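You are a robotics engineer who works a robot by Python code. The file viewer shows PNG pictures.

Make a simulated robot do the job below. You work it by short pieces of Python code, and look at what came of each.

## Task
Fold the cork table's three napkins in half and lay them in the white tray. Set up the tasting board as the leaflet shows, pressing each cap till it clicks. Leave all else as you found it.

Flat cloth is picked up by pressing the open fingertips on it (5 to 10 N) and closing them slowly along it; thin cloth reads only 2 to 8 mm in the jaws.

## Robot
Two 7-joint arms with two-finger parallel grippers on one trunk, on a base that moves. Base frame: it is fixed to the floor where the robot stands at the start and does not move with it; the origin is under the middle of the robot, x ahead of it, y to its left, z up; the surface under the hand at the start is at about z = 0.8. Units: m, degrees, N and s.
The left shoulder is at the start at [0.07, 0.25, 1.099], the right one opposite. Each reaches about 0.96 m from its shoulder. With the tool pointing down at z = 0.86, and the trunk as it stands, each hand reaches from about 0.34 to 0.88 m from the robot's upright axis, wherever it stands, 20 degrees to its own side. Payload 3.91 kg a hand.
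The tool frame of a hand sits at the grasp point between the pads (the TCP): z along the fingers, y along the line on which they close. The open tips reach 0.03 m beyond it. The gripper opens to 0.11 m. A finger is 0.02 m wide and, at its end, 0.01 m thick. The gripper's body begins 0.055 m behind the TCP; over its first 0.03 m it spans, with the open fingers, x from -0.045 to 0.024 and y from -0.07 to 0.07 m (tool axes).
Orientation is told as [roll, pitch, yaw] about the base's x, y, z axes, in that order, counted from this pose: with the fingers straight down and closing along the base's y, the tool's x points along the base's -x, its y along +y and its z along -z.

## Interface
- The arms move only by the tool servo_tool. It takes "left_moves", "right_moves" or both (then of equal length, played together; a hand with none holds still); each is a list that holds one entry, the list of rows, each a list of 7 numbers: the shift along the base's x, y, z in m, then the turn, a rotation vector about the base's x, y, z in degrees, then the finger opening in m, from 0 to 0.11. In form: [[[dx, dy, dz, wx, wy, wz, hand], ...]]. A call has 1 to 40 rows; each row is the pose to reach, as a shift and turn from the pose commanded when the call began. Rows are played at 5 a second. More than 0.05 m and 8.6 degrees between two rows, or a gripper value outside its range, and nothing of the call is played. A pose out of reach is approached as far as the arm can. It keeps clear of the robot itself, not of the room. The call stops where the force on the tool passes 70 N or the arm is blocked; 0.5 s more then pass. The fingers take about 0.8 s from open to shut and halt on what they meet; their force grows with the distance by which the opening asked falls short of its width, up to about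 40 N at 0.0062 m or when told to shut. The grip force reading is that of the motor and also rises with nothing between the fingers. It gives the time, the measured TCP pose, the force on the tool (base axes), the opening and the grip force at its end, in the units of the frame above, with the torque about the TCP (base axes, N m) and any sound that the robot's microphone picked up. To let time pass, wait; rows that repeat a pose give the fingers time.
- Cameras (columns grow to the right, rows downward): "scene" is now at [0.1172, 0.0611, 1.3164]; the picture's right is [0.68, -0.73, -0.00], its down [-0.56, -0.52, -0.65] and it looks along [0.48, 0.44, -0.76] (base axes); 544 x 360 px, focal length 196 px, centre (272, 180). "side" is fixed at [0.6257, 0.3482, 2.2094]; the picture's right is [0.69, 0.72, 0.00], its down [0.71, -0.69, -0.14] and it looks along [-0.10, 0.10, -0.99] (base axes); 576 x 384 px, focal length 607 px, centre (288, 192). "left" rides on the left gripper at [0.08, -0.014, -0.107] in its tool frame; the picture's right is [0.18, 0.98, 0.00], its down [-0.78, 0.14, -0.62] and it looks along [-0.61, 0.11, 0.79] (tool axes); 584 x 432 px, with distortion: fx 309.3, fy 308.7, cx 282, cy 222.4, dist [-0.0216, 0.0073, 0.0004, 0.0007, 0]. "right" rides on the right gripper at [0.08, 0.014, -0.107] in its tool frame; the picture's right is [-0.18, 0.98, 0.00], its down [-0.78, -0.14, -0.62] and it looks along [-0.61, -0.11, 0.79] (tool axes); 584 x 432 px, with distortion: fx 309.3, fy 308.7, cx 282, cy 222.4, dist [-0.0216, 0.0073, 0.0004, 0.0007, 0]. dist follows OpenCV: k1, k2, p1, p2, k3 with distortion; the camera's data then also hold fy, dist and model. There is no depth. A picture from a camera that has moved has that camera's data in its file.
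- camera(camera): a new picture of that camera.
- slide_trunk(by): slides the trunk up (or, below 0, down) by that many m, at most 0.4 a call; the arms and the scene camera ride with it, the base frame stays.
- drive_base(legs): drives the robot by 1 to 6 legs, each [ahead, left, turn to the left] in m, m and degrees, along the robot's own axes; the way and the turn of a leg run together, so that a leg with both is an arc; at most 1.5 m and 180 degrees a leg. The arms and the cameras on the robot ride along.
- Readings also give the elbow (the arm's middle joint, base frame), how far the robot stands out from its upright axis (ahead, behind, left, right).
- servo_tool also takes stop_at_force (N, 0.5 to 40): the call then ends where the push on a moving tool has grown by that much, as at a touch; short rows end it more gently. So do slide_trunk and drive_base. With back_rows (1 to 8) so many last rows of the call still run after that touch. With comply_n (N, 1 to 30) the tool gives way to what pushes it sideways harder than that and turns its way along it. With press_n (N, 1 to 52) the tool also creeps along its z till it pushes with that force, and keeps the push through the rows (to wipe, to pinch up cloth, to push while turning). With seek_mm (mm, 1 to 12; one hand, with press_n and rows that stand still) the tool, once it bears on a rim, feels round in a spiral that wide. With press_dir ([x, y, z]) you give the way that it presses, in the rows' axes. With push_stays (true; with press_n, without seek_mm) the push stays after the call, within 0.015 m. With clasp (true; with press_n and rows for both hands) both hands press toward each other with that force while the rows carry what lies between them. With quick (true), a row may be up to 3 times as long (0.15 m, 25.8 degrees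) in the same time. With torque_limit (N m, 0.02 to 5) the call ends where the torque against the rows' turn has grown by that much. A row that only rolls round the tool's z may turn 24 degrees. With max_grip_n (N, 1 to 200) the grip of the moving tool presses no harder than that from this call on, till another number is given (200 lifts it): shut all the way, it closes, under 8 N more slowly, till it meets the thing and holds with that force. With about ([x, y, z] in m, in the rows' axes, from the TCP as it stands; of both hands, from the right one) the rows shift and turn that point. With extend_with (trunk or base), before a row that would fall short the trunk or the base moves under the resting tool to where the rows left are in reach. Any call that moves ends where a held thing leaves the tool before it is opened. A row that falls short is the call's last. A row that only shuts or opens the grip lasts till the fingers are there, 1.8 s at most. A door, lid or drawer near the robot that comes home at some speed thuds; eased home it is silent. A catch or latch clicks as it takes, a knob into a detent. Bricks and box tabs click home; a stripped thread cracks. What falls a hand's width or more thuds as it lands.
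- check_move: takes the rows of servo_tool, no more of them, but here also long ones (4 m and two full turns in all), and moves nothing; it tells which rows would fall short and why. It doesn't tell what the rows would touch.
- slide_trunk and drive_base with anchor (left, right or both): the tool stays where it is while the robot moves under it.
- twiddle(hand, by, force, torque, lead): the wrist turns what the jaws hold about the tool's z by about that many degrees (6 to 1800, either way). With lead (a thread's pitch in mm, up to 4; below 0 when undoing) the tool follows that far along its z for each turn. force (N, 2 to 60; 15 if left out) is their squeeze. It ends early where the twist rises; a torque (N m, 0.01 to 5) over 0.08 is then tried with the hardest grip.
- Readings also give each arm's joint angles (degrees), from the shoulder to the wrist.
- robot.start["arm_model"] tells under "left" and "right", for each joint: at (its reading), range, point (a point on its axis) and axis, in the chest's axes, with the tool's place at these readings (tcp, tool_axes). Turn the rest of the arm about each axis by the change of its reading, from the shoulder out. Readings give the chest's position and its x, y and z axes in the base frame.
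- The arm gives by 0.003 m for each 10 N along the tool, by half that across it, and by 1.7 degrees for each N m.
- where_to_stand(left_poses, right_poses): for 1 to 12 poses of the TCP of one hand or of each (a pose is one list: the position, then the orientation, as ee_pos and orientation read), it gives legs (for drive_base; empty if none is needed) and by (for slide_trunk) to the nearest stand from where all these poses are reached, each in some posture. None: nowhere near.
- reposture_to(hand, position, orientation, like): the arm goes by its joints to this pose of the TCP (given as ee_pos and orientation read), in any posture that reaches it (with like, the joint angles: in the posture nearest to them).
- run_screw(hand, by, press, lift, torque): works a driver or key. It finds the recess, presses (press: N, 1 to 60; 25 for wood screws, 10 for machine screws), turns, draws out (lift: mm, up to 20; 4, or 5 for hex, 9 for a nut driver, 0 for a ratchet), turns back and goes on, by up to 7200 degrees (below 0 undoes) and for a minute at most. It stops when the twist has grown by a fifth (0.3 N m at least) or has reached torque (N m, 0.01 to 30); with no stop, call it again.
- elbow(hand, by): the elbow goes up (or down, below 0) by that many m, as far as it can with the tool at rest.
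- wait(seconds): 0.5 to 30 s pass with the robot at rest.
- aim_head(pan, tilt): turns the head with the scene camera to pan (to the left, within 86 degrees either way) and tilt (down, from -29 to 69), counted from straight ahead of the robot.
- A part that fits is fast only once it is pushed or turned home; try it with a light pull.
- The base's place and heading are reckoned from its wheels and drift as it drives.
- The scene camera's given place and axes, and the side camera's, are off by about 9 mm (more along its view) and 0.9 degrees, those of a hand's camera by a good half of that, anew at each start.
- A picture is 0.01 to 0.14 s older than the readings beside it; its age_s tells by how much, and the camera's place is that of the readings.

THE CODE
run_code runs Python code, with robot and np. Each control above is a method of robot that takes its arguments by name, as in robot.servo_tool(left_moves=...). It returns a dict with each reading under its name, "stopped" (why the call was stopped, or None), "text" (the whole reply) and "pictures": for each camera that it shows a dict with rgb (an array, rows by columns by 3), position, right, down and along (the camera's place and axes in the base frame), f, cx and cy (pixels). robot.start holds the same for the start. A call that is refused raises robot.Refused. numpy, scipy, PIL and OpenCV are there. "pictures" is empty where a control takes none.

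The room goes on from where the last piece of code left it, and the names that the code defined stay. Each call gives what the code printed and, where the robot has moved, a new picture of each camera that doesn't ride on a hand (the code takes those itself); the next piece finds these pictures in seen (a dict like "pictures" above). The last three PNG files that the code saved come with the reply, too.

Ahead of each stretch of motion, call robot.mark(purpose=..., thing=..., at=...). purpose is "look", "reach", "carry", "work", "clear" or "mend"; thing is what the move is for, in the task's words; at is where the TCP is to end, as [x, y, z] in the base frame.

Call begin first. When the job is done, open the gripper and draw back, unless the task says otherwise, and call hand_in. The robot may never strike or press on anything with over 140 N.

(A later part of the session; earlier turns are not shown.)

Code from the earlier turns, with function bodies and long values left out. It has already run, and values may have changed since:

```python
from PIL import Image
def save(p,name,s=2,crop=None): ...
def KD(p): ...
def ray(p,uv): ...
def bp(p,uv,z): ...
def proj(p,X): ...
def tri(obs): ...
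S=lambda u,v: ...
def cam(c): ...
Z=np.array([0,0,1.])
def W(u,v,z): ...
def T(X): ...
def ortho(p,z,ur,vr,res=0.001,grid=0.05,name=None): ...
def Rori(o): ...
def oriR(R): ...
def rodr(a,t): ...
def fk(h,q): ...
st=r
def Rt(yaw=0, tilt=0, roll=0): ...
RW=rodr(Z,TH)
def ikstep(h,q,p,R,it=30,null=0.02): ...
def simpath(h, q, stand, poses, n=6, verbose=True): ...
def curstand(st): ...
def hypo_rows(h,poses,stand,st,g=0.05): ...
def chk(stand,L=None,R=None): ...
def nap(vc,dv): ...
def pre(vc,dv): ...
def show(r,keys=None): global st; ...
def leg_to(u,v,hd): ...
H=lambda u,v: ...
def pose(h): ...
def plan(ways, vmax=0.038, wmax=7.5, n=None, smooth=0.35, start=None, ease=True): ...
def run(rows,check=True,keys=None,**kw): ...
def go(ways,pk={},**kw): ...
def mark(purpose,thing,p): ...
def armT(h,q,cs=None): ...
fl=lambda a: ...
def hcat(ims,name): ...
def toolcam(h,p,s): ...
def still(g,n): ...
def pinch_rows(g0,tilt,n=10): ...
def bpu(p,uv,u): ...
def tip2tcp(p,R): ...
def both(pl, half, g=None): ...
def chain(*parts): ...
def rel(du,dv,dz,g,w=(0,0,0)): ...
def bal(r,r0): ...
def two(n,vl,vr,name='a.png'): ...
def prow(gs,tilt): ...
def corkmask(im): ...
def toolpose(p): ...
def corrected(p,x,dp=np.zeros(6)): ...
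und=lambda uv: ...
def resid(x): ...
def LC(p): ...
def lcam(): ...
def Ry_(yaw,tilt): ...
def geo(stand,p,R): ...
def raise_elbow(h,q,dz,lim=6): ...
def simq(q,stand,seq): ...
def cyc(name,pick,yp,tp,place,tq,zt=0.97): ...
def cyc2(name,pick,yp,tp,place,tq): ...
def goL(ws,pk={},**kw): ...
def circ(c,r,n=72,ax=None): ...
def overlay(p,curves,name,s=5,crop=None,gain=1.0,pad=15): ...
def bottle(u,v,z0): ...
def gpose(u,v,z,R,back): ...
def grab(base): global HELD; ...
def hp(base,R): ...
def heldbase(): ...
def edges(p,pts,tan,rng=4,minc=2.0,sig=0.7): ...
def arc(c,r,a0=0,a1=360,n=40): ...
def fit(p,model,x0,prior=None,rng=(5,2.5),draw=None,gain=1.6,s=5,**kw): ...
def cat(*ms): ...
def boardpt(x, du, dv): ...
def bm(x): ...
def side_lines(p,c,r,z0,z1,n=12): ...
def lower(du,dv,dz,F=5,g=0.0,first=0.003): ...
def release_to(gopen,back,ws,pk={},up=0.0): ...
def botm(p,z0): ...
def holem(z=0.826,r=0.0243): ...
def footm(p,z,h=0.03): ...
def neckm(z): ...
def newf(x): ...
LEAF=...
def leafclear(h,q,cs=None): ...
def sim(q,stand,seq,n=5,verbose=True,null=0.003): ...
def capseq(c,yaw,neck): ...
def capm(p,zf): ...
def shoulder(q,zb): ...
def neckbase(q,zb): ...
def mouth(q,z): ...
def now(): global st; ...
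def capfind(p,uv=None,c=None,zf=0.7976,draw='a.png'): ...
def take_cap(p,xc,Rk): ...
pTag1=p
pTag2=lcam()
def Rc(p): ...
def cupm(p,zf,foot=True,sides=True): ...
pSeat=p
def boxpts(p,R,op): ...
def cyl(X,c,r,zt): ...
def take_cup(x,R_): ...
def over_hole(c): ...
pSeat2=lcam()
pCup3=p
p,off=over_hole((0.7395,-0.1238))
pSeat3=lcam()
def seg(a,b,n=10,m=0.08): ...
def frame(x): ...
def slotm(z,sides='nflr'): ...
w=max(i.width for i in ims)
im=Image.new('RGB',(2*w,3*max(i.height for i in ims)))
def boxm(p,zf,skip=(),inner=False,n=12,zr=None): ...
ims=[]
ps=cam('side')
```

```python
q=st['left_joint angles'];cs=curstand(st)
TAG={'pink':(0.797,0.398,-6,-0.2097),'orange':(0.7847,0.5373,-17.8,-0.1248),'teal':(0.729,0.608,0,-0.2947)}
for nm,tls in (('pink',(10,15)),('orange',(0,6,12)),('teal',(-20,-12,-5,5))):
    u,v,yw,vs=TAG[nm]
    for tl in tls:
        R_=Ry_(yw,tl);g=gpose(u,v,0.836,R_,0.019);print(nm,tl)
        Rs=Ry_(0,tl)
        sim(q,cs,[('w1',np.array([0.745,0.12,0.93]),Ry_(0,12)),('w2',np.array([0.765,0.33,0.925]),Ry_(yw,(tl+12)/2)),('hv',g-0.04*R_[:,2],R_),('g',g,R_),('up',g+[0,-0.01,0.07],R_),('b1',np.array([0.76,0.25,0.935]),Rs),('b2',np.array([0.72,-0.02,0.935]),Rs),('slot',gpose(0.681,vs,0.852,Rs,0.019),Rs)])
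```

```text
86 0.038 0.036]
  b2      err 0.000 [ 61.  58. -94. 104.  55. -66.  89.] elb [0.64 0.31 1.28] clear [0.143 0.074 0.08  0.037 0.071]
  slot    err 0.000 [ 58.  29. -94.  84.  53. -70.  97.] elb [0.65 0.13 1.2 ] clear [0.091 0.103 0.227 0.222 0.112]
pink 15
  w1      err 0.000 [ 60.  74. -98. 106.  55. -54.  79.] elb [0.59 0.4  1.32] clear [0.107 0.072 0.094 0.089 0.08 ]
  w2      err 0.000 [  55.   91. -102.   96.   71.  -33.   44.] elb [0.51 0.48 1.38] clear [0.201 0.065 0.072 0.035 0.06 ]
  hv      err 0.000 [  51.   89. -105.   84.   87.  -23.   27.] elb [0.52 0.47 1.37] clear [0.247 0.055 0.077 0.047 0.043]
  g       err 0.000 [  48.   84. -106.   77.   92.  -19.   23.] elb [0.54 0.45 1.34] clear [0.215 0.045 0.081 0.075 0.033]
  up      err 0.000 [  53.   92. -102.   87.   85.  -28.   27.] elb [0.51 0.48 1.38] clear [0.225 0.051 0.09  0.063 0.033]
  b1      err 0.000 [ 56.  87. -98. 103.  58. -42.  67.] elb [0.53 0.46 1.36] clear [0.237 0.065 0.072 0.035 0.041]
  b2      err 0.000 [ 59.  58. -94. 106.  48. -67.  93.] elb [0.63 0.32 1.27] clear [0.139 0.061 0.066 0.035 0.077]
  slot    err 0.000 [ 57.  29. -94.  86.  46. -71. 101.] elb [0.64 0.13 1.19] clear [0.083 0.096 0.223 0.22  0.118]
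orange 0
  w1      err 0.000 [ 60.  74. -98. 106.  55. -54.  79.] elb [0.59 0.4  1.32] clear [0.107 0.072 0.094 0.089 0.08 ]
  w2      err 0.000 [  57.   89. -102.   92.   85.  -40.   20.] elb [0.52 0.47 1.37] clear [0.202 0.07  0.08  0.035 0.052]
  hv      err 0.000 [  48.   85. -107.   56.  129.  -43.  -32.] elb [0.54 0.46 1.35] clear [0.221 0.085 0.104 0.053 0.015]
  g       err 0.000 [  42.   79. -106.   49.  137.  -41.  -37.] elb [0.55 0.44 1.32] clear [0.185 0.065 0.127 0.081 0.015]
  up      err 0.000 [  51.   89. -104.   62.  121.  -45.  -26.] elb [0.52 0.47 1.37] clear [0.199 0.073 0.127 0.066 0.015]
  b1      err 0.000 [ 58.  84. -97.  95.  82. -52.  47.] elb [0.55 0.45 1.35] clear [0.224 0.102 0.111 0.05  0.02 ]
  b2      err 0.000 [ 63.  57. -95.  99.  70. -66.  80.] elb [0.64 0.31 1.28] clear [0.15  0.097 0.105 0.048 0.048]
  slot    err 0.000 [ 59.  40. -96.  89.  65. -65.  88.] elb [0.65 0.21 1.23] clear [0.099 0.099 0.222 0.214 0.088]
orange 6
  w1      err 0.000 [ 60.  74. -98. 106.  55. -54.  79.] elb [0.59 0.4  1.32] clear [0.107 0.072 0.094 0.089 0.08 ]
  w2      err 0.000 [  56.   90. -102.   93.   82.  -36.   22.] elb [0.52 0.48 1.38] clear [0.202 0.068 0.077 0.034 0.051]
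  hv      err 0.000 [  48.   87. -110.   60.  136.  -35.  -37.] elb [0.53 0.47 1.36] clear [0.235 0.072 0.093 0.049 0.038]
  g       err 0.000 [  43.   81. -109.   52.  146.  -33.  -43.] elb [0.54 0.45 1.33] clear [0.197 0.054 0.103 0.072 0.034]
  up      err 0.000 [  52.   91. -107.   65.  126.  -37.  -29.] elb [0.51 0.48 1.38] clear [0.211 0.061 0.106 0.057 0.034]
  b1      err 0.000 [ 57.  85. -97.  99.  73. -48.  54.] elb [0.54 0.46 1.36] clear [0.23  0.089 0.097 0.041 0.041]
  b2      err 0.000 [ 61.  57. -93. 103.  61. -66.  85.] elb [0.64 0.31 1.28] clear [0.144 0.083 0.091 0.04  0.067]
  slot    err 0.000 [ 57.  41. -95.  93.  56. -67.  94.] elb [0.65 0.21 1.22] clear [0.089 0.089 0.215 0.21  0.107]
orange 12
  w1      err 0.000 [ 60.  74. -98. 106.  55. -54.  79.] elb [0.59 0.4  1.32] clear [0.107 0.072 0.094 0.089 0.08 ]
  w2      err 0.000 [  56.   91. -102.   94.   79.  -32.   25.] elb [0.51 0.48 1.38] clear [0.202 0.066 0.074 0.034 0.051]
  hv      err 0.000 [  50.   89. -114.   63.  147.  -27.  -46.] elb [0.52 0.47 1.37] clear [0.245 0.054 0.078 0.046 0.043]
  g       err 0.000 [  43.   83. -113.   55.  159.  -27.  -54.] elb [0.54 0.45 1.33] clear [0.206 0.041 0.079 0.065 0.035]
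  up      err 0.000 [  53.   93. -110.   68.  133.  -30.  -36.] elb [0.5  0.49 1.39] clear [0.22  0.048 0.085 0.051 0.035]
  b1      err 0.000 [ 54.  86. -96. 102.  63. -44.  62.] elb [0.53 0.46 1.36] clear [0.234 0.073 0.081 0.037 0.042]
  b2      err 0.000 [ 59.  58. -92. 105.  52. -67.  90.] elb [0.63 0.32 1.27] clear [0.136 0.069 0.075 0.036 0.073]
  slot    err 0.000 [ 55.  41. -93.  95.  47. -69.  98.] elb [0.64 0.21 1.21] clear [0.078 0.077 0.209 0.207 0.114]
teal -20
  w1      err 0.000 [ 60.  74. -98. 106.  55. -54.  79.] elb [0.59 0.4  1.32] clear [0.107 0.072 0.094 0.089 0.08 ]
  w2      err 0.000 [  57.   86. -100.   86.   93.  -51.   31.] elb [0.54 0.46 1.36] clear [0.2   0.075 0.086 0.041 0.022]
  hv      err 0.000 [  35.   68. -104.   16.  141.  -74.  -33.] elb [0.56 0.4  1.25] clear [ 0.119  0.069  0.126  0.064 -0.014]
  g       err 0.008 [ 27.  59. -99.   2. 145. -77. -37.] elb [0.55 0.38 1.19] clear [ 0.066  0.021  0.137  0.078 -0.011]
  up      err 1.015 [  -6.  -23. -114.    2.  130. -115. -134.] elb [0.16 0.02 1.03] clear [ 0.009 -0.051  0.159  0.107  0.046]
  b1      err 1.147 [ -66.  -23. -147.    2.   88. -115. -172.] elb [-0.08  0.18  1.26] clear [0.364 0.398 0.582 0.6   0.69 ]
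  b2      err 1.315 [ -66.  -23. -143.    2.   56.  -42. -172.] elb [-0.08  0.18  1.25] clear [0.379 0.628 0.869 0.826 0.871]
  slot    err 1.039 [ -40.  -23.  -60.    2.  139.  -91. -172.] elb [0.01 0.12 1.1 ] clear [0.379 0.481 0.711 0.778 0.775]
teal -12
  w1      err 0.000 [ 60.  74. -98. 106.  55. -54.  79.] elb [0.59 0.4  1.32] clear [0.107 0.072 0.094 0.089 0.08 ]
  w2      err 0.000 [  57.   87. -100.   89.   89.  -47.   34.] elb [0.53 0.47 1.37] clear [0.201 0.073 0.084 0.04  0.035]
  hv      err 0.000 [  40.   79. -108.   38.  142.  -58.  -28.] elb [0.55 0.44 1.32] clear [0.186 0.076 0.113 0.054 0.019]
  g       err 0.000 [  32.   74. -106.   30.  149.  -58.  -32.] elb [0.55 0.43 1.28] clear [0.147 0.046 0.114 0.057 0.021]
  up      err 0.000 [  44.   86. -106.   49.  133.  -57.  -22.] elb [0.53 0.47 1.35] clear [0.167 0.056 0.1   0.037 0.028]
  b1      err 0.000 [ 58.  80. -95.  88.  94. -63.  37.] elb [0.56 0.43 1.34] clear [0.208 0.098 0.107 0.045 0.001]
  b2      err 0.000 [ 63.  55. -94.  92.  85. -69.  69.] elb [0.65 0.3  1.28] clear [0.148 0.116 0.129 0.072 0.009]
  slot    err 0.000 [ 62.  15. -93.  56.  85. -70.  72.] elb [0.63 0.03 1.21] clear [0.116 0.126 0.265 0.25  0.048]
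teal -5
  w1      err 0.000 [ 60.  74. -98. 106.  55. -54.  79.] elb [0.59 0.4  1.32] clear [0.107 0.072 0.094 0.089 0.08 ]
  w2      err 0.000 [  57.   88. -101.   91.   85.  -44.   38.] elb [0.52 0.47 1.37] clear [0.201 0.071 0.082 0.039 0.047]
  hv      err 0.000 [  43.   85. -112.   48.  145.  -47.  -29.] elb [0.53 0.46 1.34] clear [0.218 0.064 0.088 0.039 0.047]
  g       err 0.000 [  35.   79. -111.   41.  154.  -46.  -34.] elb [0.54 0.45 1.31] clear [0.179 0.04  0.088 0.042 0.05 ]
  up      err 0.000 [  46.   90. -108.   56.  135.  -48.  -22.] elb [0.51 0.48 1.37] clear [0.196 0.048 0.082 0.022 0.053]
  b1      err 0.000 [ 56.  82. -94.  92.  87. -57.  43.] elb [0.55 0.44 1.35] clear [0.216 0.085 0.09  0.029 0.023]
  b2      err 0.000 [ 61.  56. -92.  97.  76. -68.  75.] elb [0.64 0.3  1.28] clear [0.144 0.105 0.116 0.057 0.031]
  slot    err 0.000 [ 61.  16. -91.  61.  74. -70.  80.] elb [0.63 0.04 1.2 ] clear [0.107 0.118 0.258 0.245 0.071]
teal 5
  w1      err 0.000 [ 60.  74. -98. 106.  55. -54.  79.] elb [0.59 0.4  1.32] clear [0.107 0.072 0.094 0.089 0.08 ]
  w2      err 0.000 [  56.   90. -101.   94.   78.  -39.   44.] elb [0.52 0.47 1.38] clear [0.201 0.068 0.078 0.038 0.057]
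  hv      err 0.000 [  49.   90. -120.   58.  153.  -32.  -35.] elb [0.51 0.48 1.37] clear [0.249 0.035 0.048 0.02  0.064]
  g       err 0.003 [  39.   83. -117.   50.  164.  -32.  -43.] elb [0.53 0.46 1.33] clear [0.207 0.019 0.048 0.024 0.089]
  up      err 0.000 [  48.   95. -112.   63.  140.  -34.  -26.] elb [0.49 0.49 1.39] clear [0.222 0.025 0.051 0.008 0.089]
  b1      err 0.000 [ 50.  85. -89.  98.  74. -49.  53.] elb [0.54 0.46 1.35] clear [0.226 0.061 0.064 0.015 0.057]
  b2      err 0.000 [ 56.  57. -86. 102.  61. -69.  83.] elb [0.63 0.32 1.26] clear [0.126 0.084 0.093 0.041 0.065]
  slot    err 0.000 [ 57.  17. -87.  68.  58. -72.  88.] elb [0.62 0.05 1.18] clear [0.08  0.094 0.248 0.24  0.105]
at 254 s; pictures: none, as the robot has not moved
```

```python
print(LEAF.min(0),LEAF.max(0),len(LEAF));print([ (round(r_[0]),round(r_[1])) for r_ in [j['range'] for j in robot.start['arm_model']['left']['joints']]] if 'joints' in robot.start['arm_model']['left'] else robot.start['arm_model']['left'].keys())
for nm,tl in (('pink',10),('orange',7),('teal',-9)):
    u,v,yw,vs=TAG[nm]
    R_=Ry_(yw,tl);g=gpose(u,v,0.836,R_,0.019);print(nm,tl);Rs=Ry_(0,tl);Rm=Ry_(0,8)
    seq=[('w1',np.array([0.76,0.10,0.905]),Ry_(0,12)),('w2',np.array([0.78,0.27,0.895]),Ry_(yw/2,9))]
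    if nm=='teal': seq+=[('w3',np.array([0.765,0.48,0.893]),Ry_(0,0))]
    seq+=[('hv',g-0.035*R_[:,2],R_),('g',g,R_),('up',g+[0,-0.01,0.025],R_)]
    if nm=='teal': seq+=[('w3',np.array([0.765,0.48,0.885]),Ry_(0,0))]
    seq+=[('b1',np.array([0.78,0.25,0.89]),Rm),('b1',np.array([0.75,0.08,0.91]),Rm),('b2',np.array([0.69,-0.05,0.935]),Rs),('slot',gpose(0.681,vs,0.852,Rs,0.019),Rs)]
    sim(q,cs,seq)
u,v,yw,vs=TAG['teal']
for tl in (10,20):
    R_=Ry_(90,tl);g=gpose(u,v,0.836,R_,0.019);print('face',tl)
    sim(q,cs,[('w1',np.array([0.74,0.10,0.93]),Ry_(55,tl)),('w2',np.array([0.735,0.30,0.91]),Ry_(90,tl)),('hv',g-0.035*R_[:,2],R_),('g',g,R_),('up',g+[0,-0.01,0.025],R_),('b1',np.array([0.74,0.2,0.92]),R_),('b2',np.array([0.69,-0.05,0.935]),R_),('slot',gpose(0.681,vs,0.852,R_,0.019),R_)])
```

```text
[0.5052 0.205  0.9064] [0.6115 0.645  1.066 ] 765
dict_keys(['at', 'range', 'point', 'axis', 'slides', 'tcp', 'tool_axes'])
pink 10
  w1      err 0.000 [ 59.  69. -98. 100.  55. -53.  79.] elb [0.6  0.38 1.3 ] clear [0.104 0.071 0.114 0.119 0.065]
  w2      err 0.000 [  55.   82. -101.   92.   73.  -39.   50.] elb [0.55 0.44 1.34] clear [0.177 0.068 0.092 0.068 0.042]
  hv      err 0.000 [  51.   87. -103.   80.   95.  -29.   19.] elb [0.53 0.47 1.36] clear [0.219 0.069 0.102 0.075 0.036]
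  g       err 0.000 [  48.   82. -103.   74.   99.  -26.   16.] elb [0.54 0.45 1.34] clear [0.209 0.057 0.103 0.083 0.03 ]
  up      err 0.000 [  50.   85. -102.   79.   94.  -29.   20.] elb [0.54 0.46 1.35] clear [0.213 0.059 0.108 0.089 0.03 ]
  b1      err 0.000 [ 55.  80. -99.  91.  72. -41.  55.] elb [0.56 0.44 1.34] clear [0.203 0.069 0.105 0.079 0.032]
  b1      err 0.000 [ 59.  67. -97. 100.  60. -56.  77.] elb [0.61 0.37 1.3 ] clear [0.163 0.073 0.098 0.072 0.047]
  b2      err 0.000 [ 61.  54. -95. 107.  53. -69.  95.] elb [0.64 0.29 1.27] clear [0.135 0.082 0.141 0.151 0.084]
  slot    err 0.000 [ 59.  29. -95.  84.  53. -69.  97.] elb [0.65 0.13 1.2 ] clear [0.092 0.104 0.244 0.234 0.135]
orange 7
  w1      err 0.000 [ 59.  69. -98. 100.  55. -53.  79.] elb [0.6  0.38 1.3 ] clear [0.104 0.071 0.114 0.119 0.065]
  w2      err 0.000 [  56.   82. -101.   91.   74.  -38.   43.] elb [0.55 0.45 1.35] clear [0.177 0.068 0.092 0.066 0.043]
  hv      err 0.000 [  44.   87. -106.   59.  138.  -33.  -39.] elb [0.53 0.47 1.36] clear [0.227 0.067 0.099 0.069 0.038]
  g       err 0.000 [  40.   81. -106.   53.  146.  -33.  -44.] elb [0.54 0.45 1.33] clear [0.198 0.051 0.099 0.073 0.034]
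  up      err 0.000 [  43.   85. -105.   59.  137.  -33.  -37.] elb [0.53 0.46 1.35] clear [0.204 0.054 0.103 0.078 0.034]
  b1      err 0.000 [  57.   80. -102.   91.   72.  -41.   55.] elb [0.56 0.43 1.34] clear [0.205 0.066 0.103 0.077 0.037]
  b1      err 0.000 [ 61.  67. -99. 100.  61. -55.  78.] elb [0.61 0.37 1.3 ] clear [0.167 0.074 0.098 0.072 0.047]
  b2      err 0.000 [ 63.  54. -97. 105.  58. -67.  93.] elb [0.65 0.29 1.27] clear [0.144 0.085 0.142 0.151 0.083]
  slot    err 0.000 [ 59.  40. -98.  93.  55. -65.  96.] elb [0.65 0.21 1.23] clear [0.098 0.096 0.229 0.22  0.132]
teal -9
  w1      err 0.000 [ 59.  69. -98. 100.  55. -53.  79.] elb [0.6  0.38 1.3 ] clear [0.104 0.071 0.114 0.119 0.065]
  w2      err 0.000 [  55.   82. -100.   92.   72.  -40.   53.] elb [0.55 0.44 1.34] clear [0.177 0.068 0.092 0.069 0.042]
  w3      err 0.000 [  48.   88. -104.   69.  115.  -39.    2.] elb [0.52 0.47 1.36] clear [0.223 0.074 0.104 0.064 0.035]
  hv      err 0.000 [  38.   81. -106.   42.  143.  -53.  -28.] elb [0.54 0.45 1.32] clear [0.196 0.068 0.103 0.049 0.033]
  g       err 0.000 [  31.   76. -105.   35.  149.  -53.  -32.] elb [0.54 0.44 1.29] clear [0.162 0.044 0.103 0.052 0.034]
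  up      err 0.000 [  36.   82. -104.   44.  141.  -51.  -26.] elb [0.54 0.45 1.32] clear [0.17  0.048 0.1   0.05  0.038]
  w3      err 0.000 [  46.   87. -102.   68.  116.  -39.    1.] elb [0.53 0.47 1.36] clear [0.21  0.064 0.102 0.053 0.035]
  b1      err 0.000 [ 54.  80. -98.  91.  72. -42.  55.] elb [0.56 0.44 1.33] clear [0.202 0.072 0.105 0.07  0.037]
  b1      err 0.000 [ 58.  67. -96. 100.  60. -56.  77.] elb [0.61 0.37 1.3 ] clear [0.161 0.073 0.098 0.072 0.047]
  b2      err 0.000 [ 62.  53. -92.  97.  78. -70.  77.] elb [0.65 0.28 1.27] clear [0.138 0.088 0.148 0.152 0.077]
  slot    err 0.000 [ 61.  16. -91.  58.  80. -70.  76.] elb [0.63 0.04 1.2 ] clear [0.109 0.119 0.274 0.259 0.082]
face 10
  w1      err 0.000 [ 53.  68. -86. 103.  60. -70. 130.] elb [0.6  0.38 1.29] clear [0.098 0.078 0.129 0.119 0.051]
  w2      err 0.000 [ 44.  84. -87.  96.  71. -56. 143.] elb [0.54 0.46 1.35] clear [0.165 0.07  0.084 0.091 0.047]
  hv      err 0.000 [ 32.  89. -98.  61. 119. -34.  84.] elb [0.52 0.48 1.37] clear [0.239 0.047 0.07  0.089 0.049]
  g       err 0.000 [ 29.  84. -99.  54. 126. -33.  79.] elb [0.53 0.46 1.33] clear [0.208 0.03  0.07  0.092 0.054]
  up      err 0.000 [ 32.  88. -98.  61. 119. -34.  85.] elb [0.52 0.47 1.36] clear [0.214 0.033 0.07  0.094 0.054]
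  b1      err 0.000 [ 48.  76. -85.  99.  67. -66. 153.] elb [0.57 0.42 1.31] clear [0.181 0.051 0.075 0.094 0.043]
  b2      err 0.000 [ 53.  49. -81.  99.  62. -85. 172.] elb [0.64 0.27 1.23] clear [0.094 0.078 0.105 0.103 0.053]
  slot    err 0.000 [ 55.  10. -79.  56.  57. -85. 169.] elb [0.6  0.01 1.16] clear [0.06  0.074 0.288 0.296 0.095]
face 20
  w1      err 0.000 [ 53.  65. -88. 104.  51. -78. 137.] elb [0.61 0.36 1.28] clear [0.097 0.075 0.134 0.122 0.05 ]
  w2      err 0.000 [ 45.  81. -87.  96.  63. -66. 150.] elb [0.55 0.44 1.33] clear [0.152 0.063 0.082 0.09  0.047]
  hv      err 0.000 [ 33.  89. -96.  67.  91. -36. 110.] elb [0.52 0.47 1.36] clear [0.222 0.043 0.071 0.092 0.049]
  g       err 0.000 [ 30.  84. -97.  60.  97. -33. 105.] elb [0.53 0.46 1.33] clear [0.21  0.027 0.072 0.096 0.054]
  up      err 0.000 [ 32.  88. -96.  66.  92. -35. 109.] elb [0.52 0.47 1.36] clear [0.215 0.029 0.072 0.096 0.054]
  b1      err 0.000 [ 48.  72. -84.  98.  62. -77. 157.] elb [0.58 0.4  1.3 ] clear [0.162 0.047 0.076 0.096 0.043]
  b2      err 0.000 [ 52.  44. -80.  95.  60. -96. 172.] elb [0.64 0.24 1.21] clear [0.08  0.076 0.117 0.111 0.053]
  slot    err 0.000 [ 56.   3. -80.  45.  56. -92. 166.] elb [ 0.58 -0.03  1.17] clear [0.063 0.077 0.305 0.295 0.095]
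at 254 s; pictures: none, as the robot has not moved
```

```python
u,v,yw,vs=TAG['pink'];Rg=Ry_(yw,10);g=gpose(u,v,0.836,Rg,0.019);hv=g-0.04*Rg[:,2]
p0,Ra=pose('left')
mark('clear','orange cup',p0-0.04*Ra[:,2])
run({'left':still(0.055,1)},check=False)
mark('reach','pink tag',g)
goL([(p0-0.04*Ra[:,2],Ra,0.055),(np.array([0.735,-0.02,0.912]),Ry_(0,16),0.062),(np.array([0.765,0.12,0.907]),Ry_(-1,12),0.07),(np.array([0.783,0.28,0.90]),Ry_(-4,10),0.07),(hv,Rg,0.07)])
p=lcam();save(p,'c.png',2)
xg=fit(p,boxm(p,0.7965),[u,v,yw,0.0557,0.0132,0.0488],[.01,.01,5,.001,.0005,.001],rng=(12,6,3,2),draw='a.png',s=5,gain=2.2,minc=1.0)
```

```text
stopped: None  t 254.7
  * left_mean force : [0.82, -0.18, 1.34]
  * right_mean force : [-0.05, -0.07, 0.52]
  * left joints allow a turn about the tool's z of : [300.0, -140.0]
  left T [ 0.7312 -0.1238  0.8655] ori [0.0, -20.3, 24.1] F [0.9, -0.4, 1.4] M [0.02, 0.18, 0.03] w 0.0545 gf 0.0 q [ 58.  40. -97.  91.  40. -66. 101.] elb [0.65 0.21 1.22]
stopped: None  t 259.2
  * left joints allow a turn about the tool's z of : [190.0, -150.0]
  left T [0.7868 0.3987 0.8935] ori [-0.4, -9.6, 18.3] F [0.3, -0.1, 0.7] M [0.01, 0.07, 0.0] w 0.0695 gf 0.1 q [ 46.  89. -98.  82.  94. -30.  19.] elb [0.53 0.47 1.37]
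  leaflet clearance [0.244 0.069 0.097 0.069 0.042]
  fit [ 0.7935  0.4006 -5.6665  0.0562  0.0133  0.049 ] n 37 / 58 mad px 0.09
at 259 s; pictures: scene, side, c.png, a.png
```

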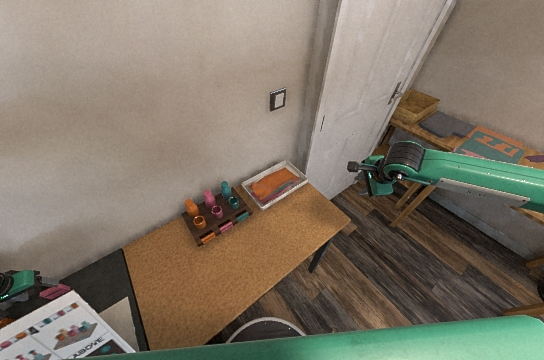

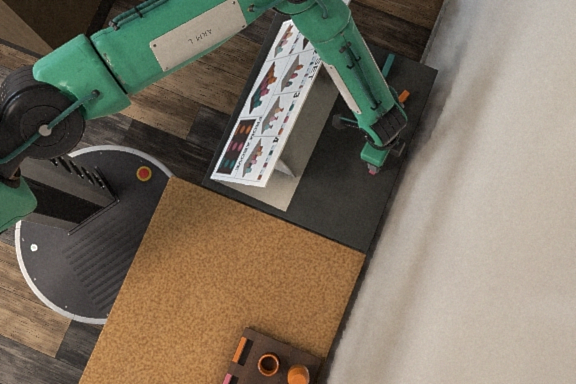

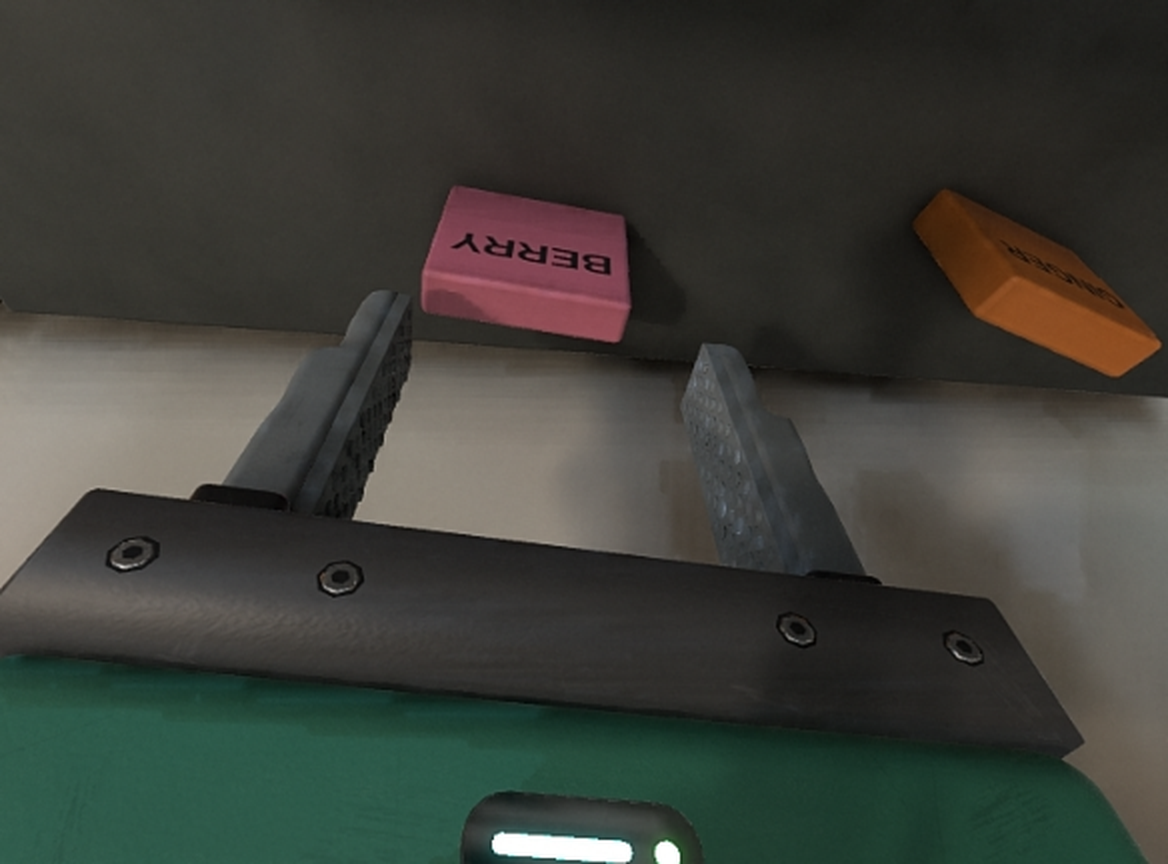

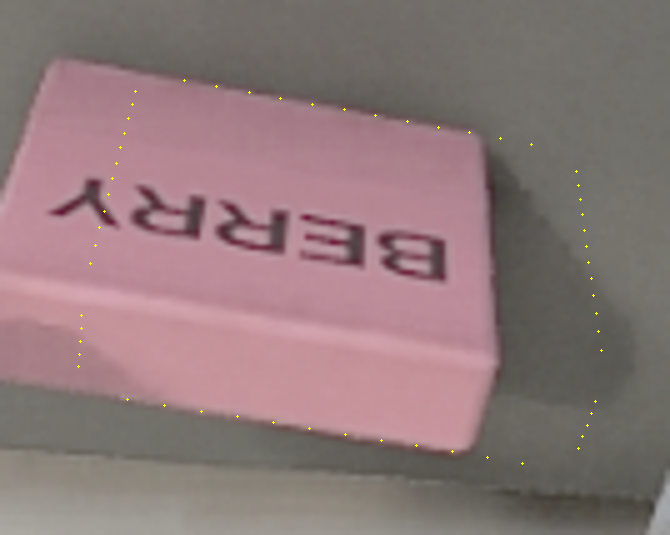

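```python
pT=p
def tag_init(p,a,b,zf=0.7965):
    A=T(bp(p,H(*a),zf)).ravel();B=T(bp(p,H(*b),zf)).ravel();d=B-A;yw=np.degrees(np.arctan2(-d[0],d[1]))
    c=(A+B)/2+0.0066*np.array([np.cos(np.radians(yw)),np.sin(np.radians(yw)),0]);print('  init',c,yw,np.linalg.norm(d))
    return [c[0],c[1],yw,0.0557,0.0132,0.0488]
xg=fit(p,boxm(p,0.7965),tag_init(p,(454,185),(625,214)),[.01,.01,5,.001,.0005,.001],rng=(6,3,2),draw='a.png',s=5,gain=2.2,minc=1.0)
xo_=fit(p,boxm(p,0.7965),[0.7847,0.5373,-17.8,0.0557,0.0132,0.0488],[.01,.01,5,.001,.0005,.001],rng=(8,4,2),draw='b.png',s=5,gain=2.2,minc=1.0)
```

```text
init [0.7923 0.3896 0.7965] -4.944087872720005 0.05478686316412907
  fit [ 0.7921  0.389  -5.7085  0.0555  0.0127  0.0497] n 58 / 58 mad px 0.06
  fit [  0.7844   0.5369 -17.6106   0.0554   0.0135   0.0491] n 58 / 58 mad px 0.10
at 259 s; pictures: a.png, b.png
```

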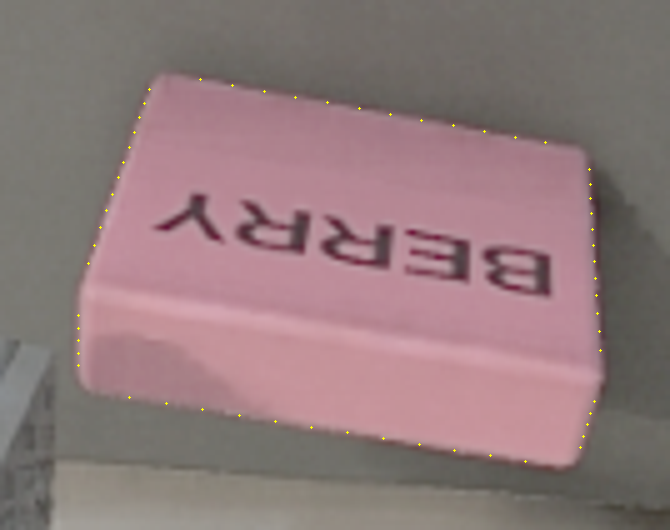

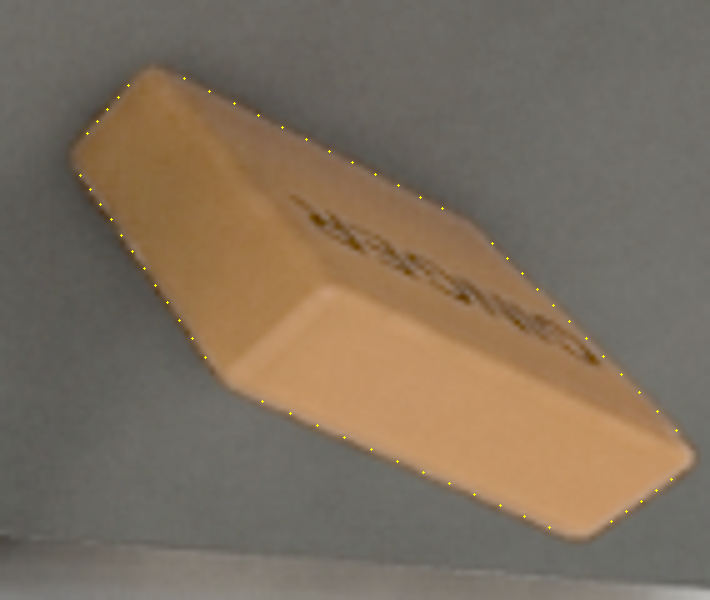

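```python
def down_tag(x,tl):
    R_=Ry_(x[2],tl);g=gpose(x[0],x[1],0.8355,R_,0.019)
    goL([(g-0.033*R_[:,2],R_,0.07),(g-0.018*R_[:,2],R_,0.07),(g,R_,0.07)],pk=dict(vmax=0.018))
    p2=lcam();save(p2,'c.png',2)
    x2=fit(p2,boxm(p2,0.7965),x,[.01,.01,5,.001,.0005,.001],rng=(6,3,2),draw='a.png',s=4,gain=2.2,minc=1.0)
    p0,Ra=pose('left');d=Ra.T@(np.array([x2[0],x2[1],0.8355])-p0);print('in tool',d,'hand yaw',np.degrees(np.arctan2(-Ra[0,1],Ra[1,1])))
    return R_,p2,x2
Rg,p2,x2=down_tag(xg,10)
```

```text
stopped: None  t 260.4
  * left joints allow a turn about the tool's z of : [190.0, -150.0]
  left T [0.7893 0.3889 0.8554] ori [0.2, -10.3, 18.2] F [0.4, -0.1, 0.6] M [0.0, 0.07, 0.01] w 0.0695 gf 0.1 q [  52.   84. -108.   78.   93.  -25.   22.] elb [0.55 0.45 1.35]
  leaflet clearance [0.218 0.052 0.097 0.09  0.041]
  fit [ 0.7926  0.389  -5.6993  0.0556  0.0129  0.0494] n 58 / 58 mad px 0.13
in tool [0.0003 0.0004 0.0202] hand yaw -5.764239416376159
at 260 s; pictures: scene, side, c.png, a.png
```

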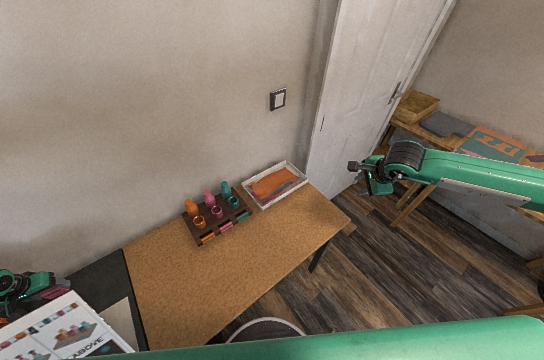

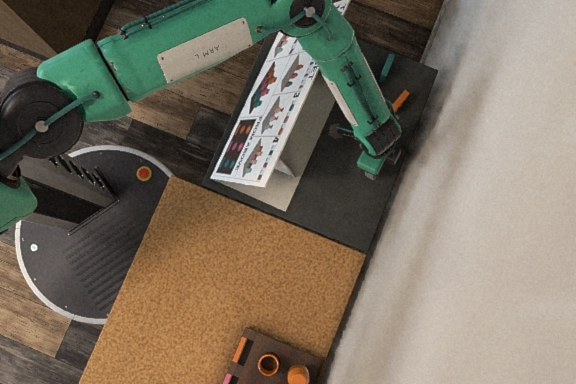

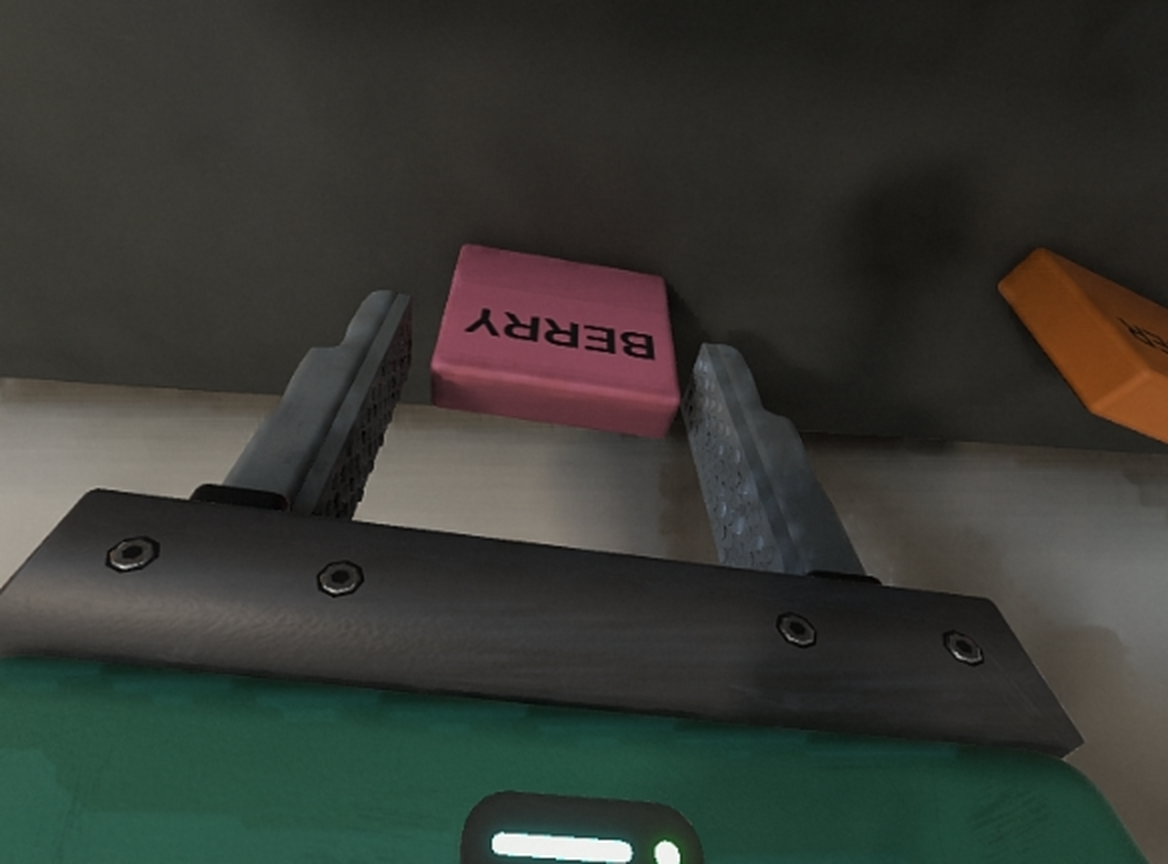

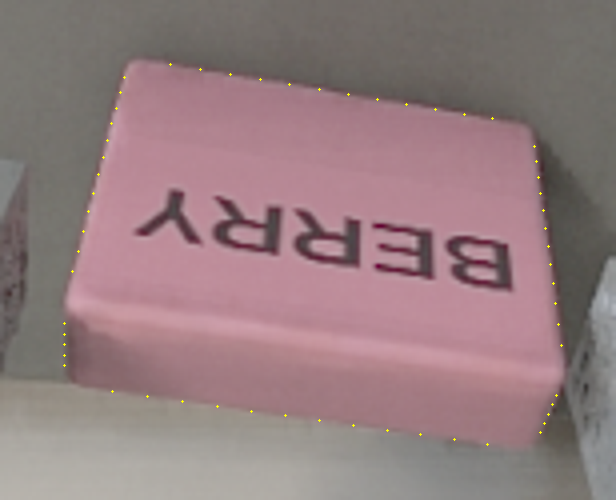

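```python
def shut_tag(x2):
    run({'left':still(0.0,1)},check=False,max_grip_n=25)
    assert 0.052<st['left_grip_width']<0.059
    p3=lcam();save(p3,'c.png',2)
    x3=fit(p3,boxm(p3,0.7965,zr=(0,-0.022),skip=[(0,-1,1),(0,1,1)]),x2,[.01,.01,5,.001,.0003,.0005],rng=(5,3,2),draw='a.png',s=4,gain=2.2,minc=1.0)
    grab((x3[0],x3[1],0.7965));p0,Ra=pose('left')
    Rtag=rodr(Z,np.radians(x3[2]));return x3,Rtag.T@Ra
x3,Rrel=shut_tag(x2)
Rs=rodr(Z,np.radians(0.27))@Rrel;print(Rs)
```

```text
stopped: None  t 261.2
  * left_mean force : [0.45, -0.06, 0.69]
  * right_mean force : [-0.11, -0.02, 0.55]
  * left joints allow a turn about the tool's z of : [190.0, -150.0]
  left T [0.7893 0.3895 0.8548] ori [0.2, -10.1, 18.2] F [0.7, 0.2, 1.5] M [0.08, 0.06, 0.02] w 0.055 gf 22.7 q [  52.   84. -108.   78.   94.  -25.   22.] elb [0.55 0.45 1.35]
  fit [ 0.793   0.3887 -5.7645  0.056   0.0129  0.0494] n 35 / 48 mad px 0.09
held at (array([ 0.0065, -0.0007,  0.0581]), array([-0.1754,  0.0034, -0.9845]))
[[-0.9845 -0.0047  0.1753]
 [-0.004   1.      0.0042]
 [-0.1754  0.0034 -0.9845]]
at 261 s; pictures: scene, side, c.png, a.png
```

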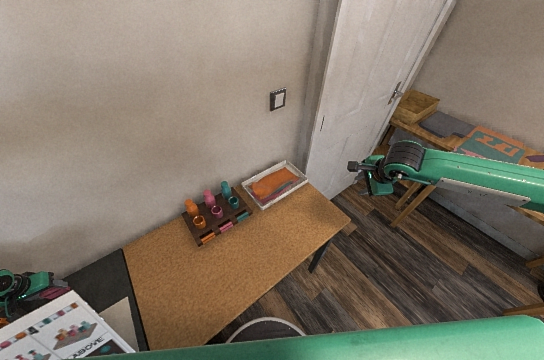

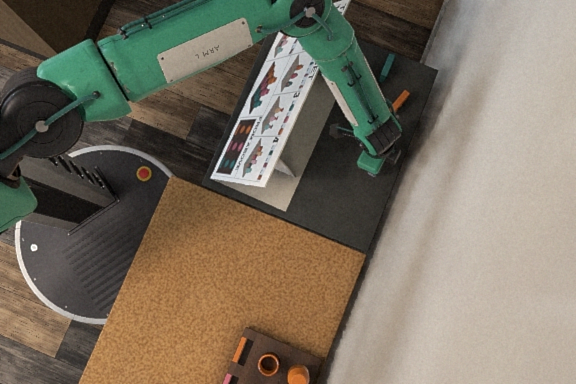

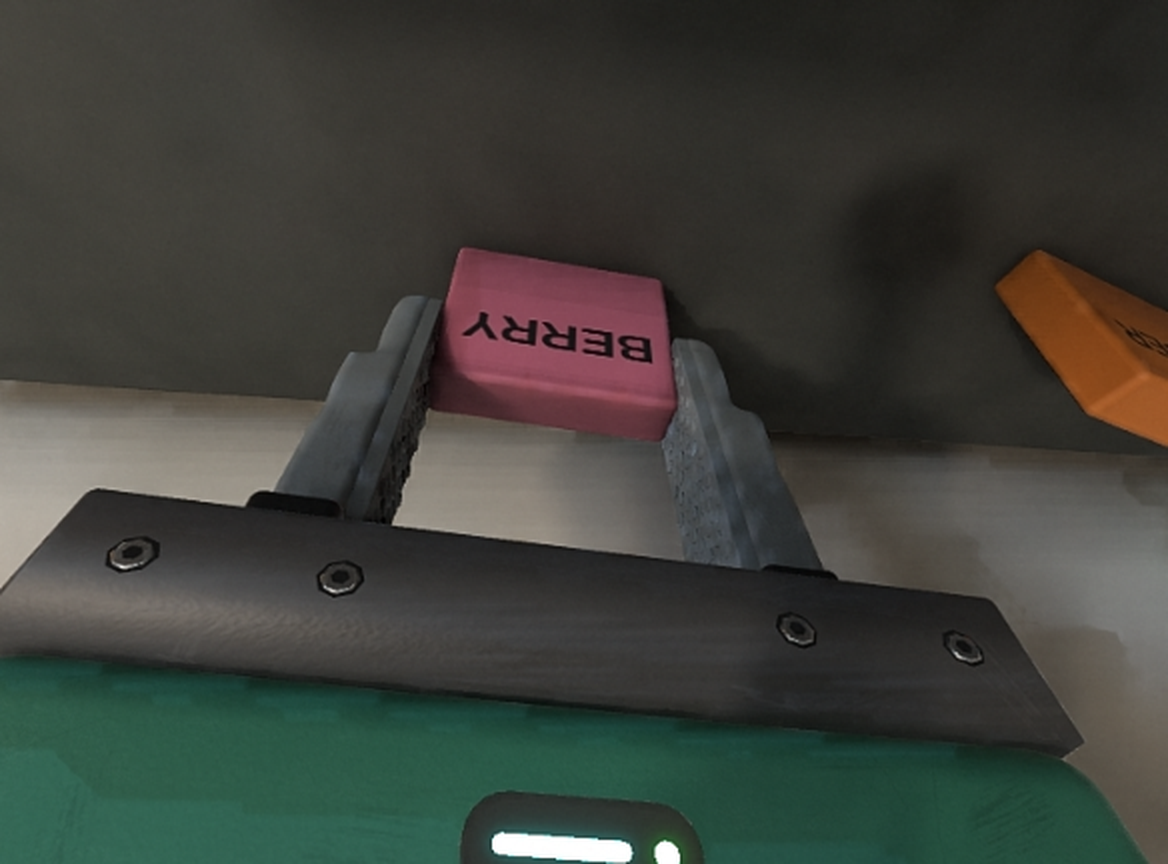

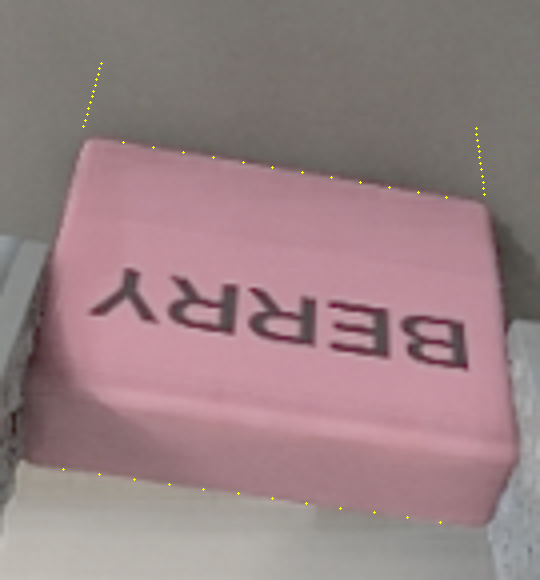

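```python
def heldtag(p,zf,x,draw='a.png'):
    return fit(p,boxm(p,zf,zr=(0,0.026),skip=[(0,-1,1),(0,1,1)]),x,[.01,.01,5,.001,.0003,.0005],rng=(5,3,2),draw=draw,s=4,gain=2.2,minc=1.0)
def meas_tag(x2):
    p3=lcam();x3=heldtag(p3,0.7965,x2,None)
    grab((x3[0],x3[1],0.7965));p0,Ra=pose('left')
    return x3,rodr(Z,np.radians(0.27-x3[2]))@Ra
def over_slot(c,x3,z=0.824):
    p=lcam();save(p,'c.png',2);hb=heldbase()[0];print(heldbase())
    xs=fit(p,slotm(z,'nlr'),[c[0],c[1],0.27,0.0596,0.0165],[.01,.01,3,.001,.00001],rng=(6,3,2),draw='b.png',s=5,gain=2.2,minc=1.0)
    xf=heldtag(p,hb[2],[hb[0],hb[1],0.27,*x3[3:]])
    print('offset',xs[:3]-xf[:3]);return p,xs,xf
x3,Rs=meas_tag(x2)
cS=(0.6813,-0.2097)
tgt=hp((cS[0],cS[1],0.834),Rs)
mark('carry','pink tag',hp((cS[0],cS[1],0.812),Rs))
p0,Ra=pose('left')
goL([(p0+[-0.002,-0.008,0.025],Ra,0),(np.array([0.78,0.25,0.893]),Ry_(-2,10),0),(np.array([0.745,0.08,0.908]),Rs,0),(hp((0.688,-0.06,0.862),Rs),Rs,0),(hp((0.681,-0.195,0.850),Rs),Rs,0),(tgt,Rs,0)])
p,xs,xf=over_slot(cS,x3)
```

```text
fit [ 0.793   0.389  -5.7367  0.0557  0.0129  0.0494] n 48 / 48 mad px 0.09
held at (array([ 0.0065, -0.0003,  0.0581]), array([-0.1754,  0.0034, -0.9845]))
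stopped: None  t 266.2
  * left joints allow a turn about the tool's z of : [280.0, -130.0]
  left T [ 0.6775 -0.2101  0.8924] ori [0.1, -10.1, 23.9] F [0.6, -0.2, 0.5] M [0.01, 0.09, 0.01] w 0.055 gf 22.7 q [ 61.  31. -95.  89.  53. -72.  99.] elb [0.66 0.14 1.21]
  leaflet clearance [0.104 0.118 0.365 0.352 0.135]
(array([ 0.6813, -0.2104,  0.8341]), array([0.    , 0.0017, 1.    ]))
  fit [ 0.6793 -0.2095  0.2447  0.0594  0.0165] n 32 / 36 mad px 0.05
  fit [ 0.6812 -0.2103 -0.0233  0.0557  0.0129  0.0497] n 48 / 48 mad px 0.05
offset [-0.002   0.0008  0.268 ]
at 266 s; pictures: scene, side, c.png, b.png, a.png
```

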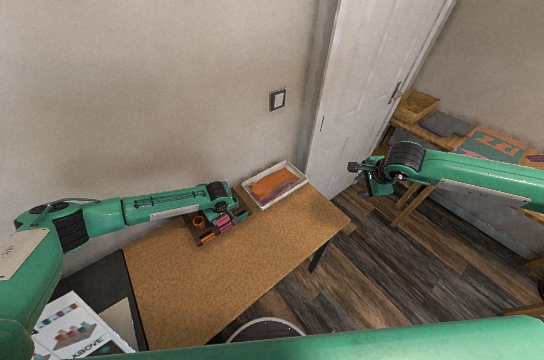

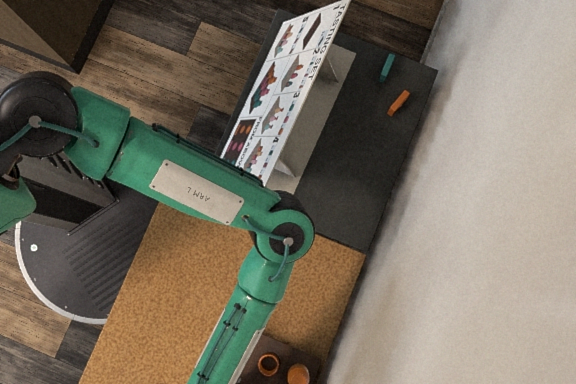

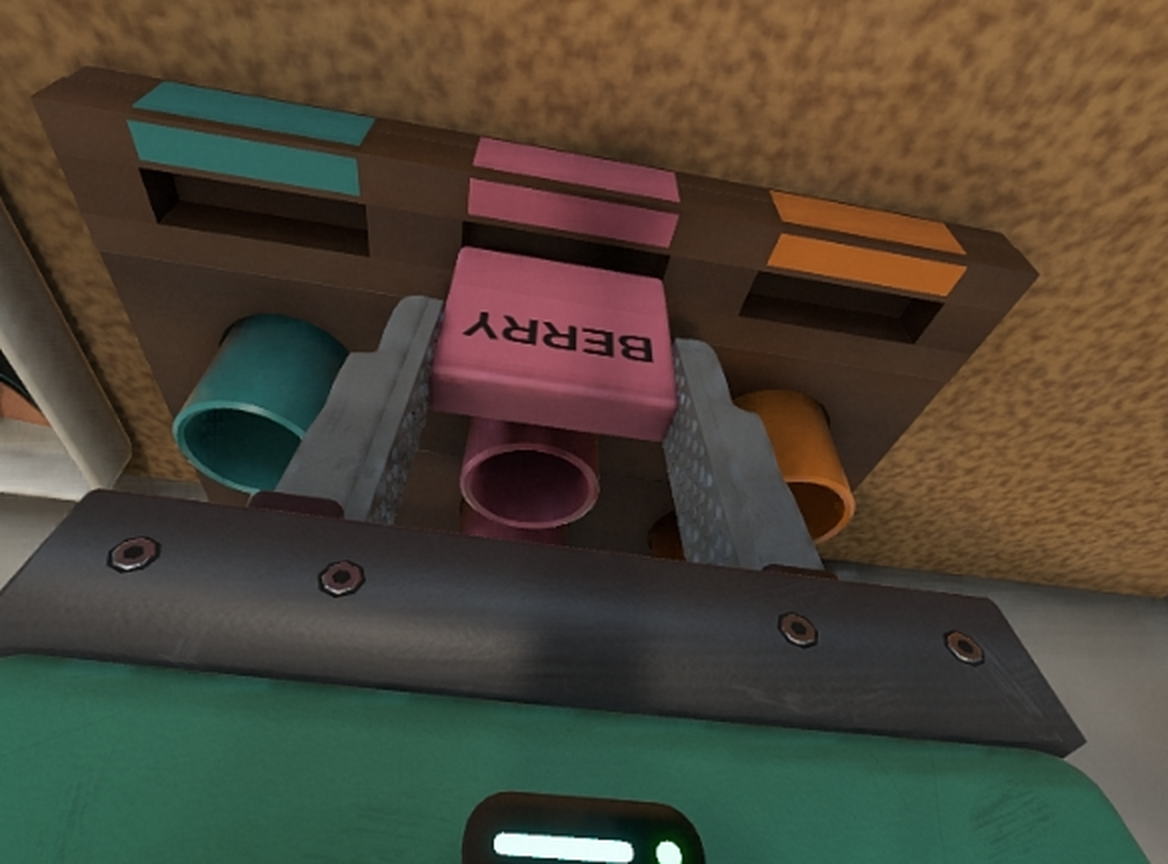

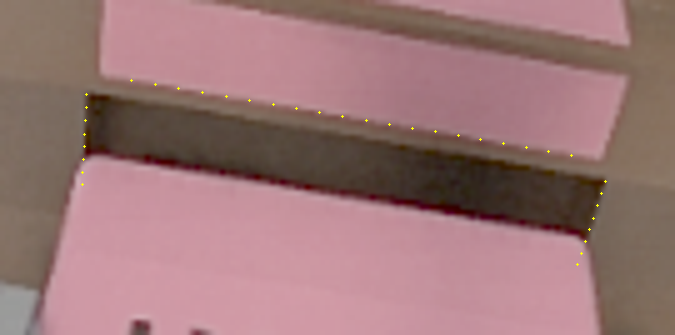

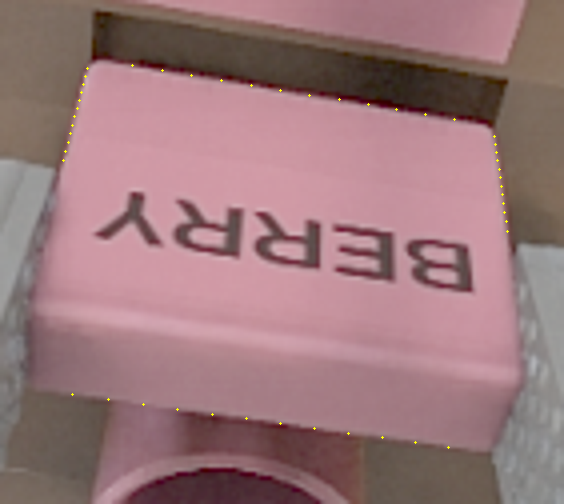

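```python
xs=fit(p,slotm(0.824,'nlr'),[0.6815,-0.2095,0.27,0.0596,0.0165],[.01,.01,3,.001,.00001],rng=(2,1.5),draw='b.png',s=5,gain=2.2,minc=1.0)
for v in (-0.2945,-0.1247): fit(p,slotm(0.824),[0.6815,v,0.27,0.0596,0.0165],[.01,.01,3,.001,.001],rng=(2,1.5),minc=1.0)
print(xs[:3]-xf[:3])
```

```text
fit [ 0.6814 -0.2095  0.155   0.0595  0.0165] n 30 / 36 mad px 0.07
  fit [ 0.6817 -0.2953  0.2345  0.0593  0.0163] n 54 / 56 mad px 0.07
  fit [ 0.681  -0.1235  0.1881  0.0594  0.0163] n 56 / 56 mad px 0.06
[0.0002 0.0009 0.1784]
at 266 s; pictures: b.png
```

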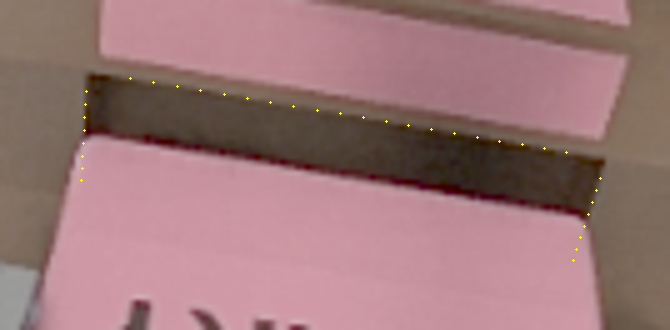

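```python
lower(-0.0001,0.0009,0.026,F=4)
p=lcam();save(p,'c.png',2)
```

```text
stopped: stopped in row 6 (left hand): the force on the tool changed by as much as was asked; the commanded pose now lies on the row's line, as far along as the tool got  t 268.1
  * left joints allow a turn about the tool's z of : [290.0, -130.0]
  * stopped in row 6 (left hand) : the force on the tool changed by as much as was asked; the commanded pose now lies on the row's line, as far along as the tool got
  left T [ 0.6774 -0.209   0.8696] ori [0.2, -10.1, 23.9] F [0.3, -0.1, 0.9] M [-0.01, 0.07, 0.0] w 0.055 gf 22.7 q [ 59.  30. -95.  86.  52. -70.  98.] elb [0.65 0.13 1.2 ]
  held base [ 0.6811 -0.2091  0.8113]
at 268 s; pictures: scene, side, c.png
```

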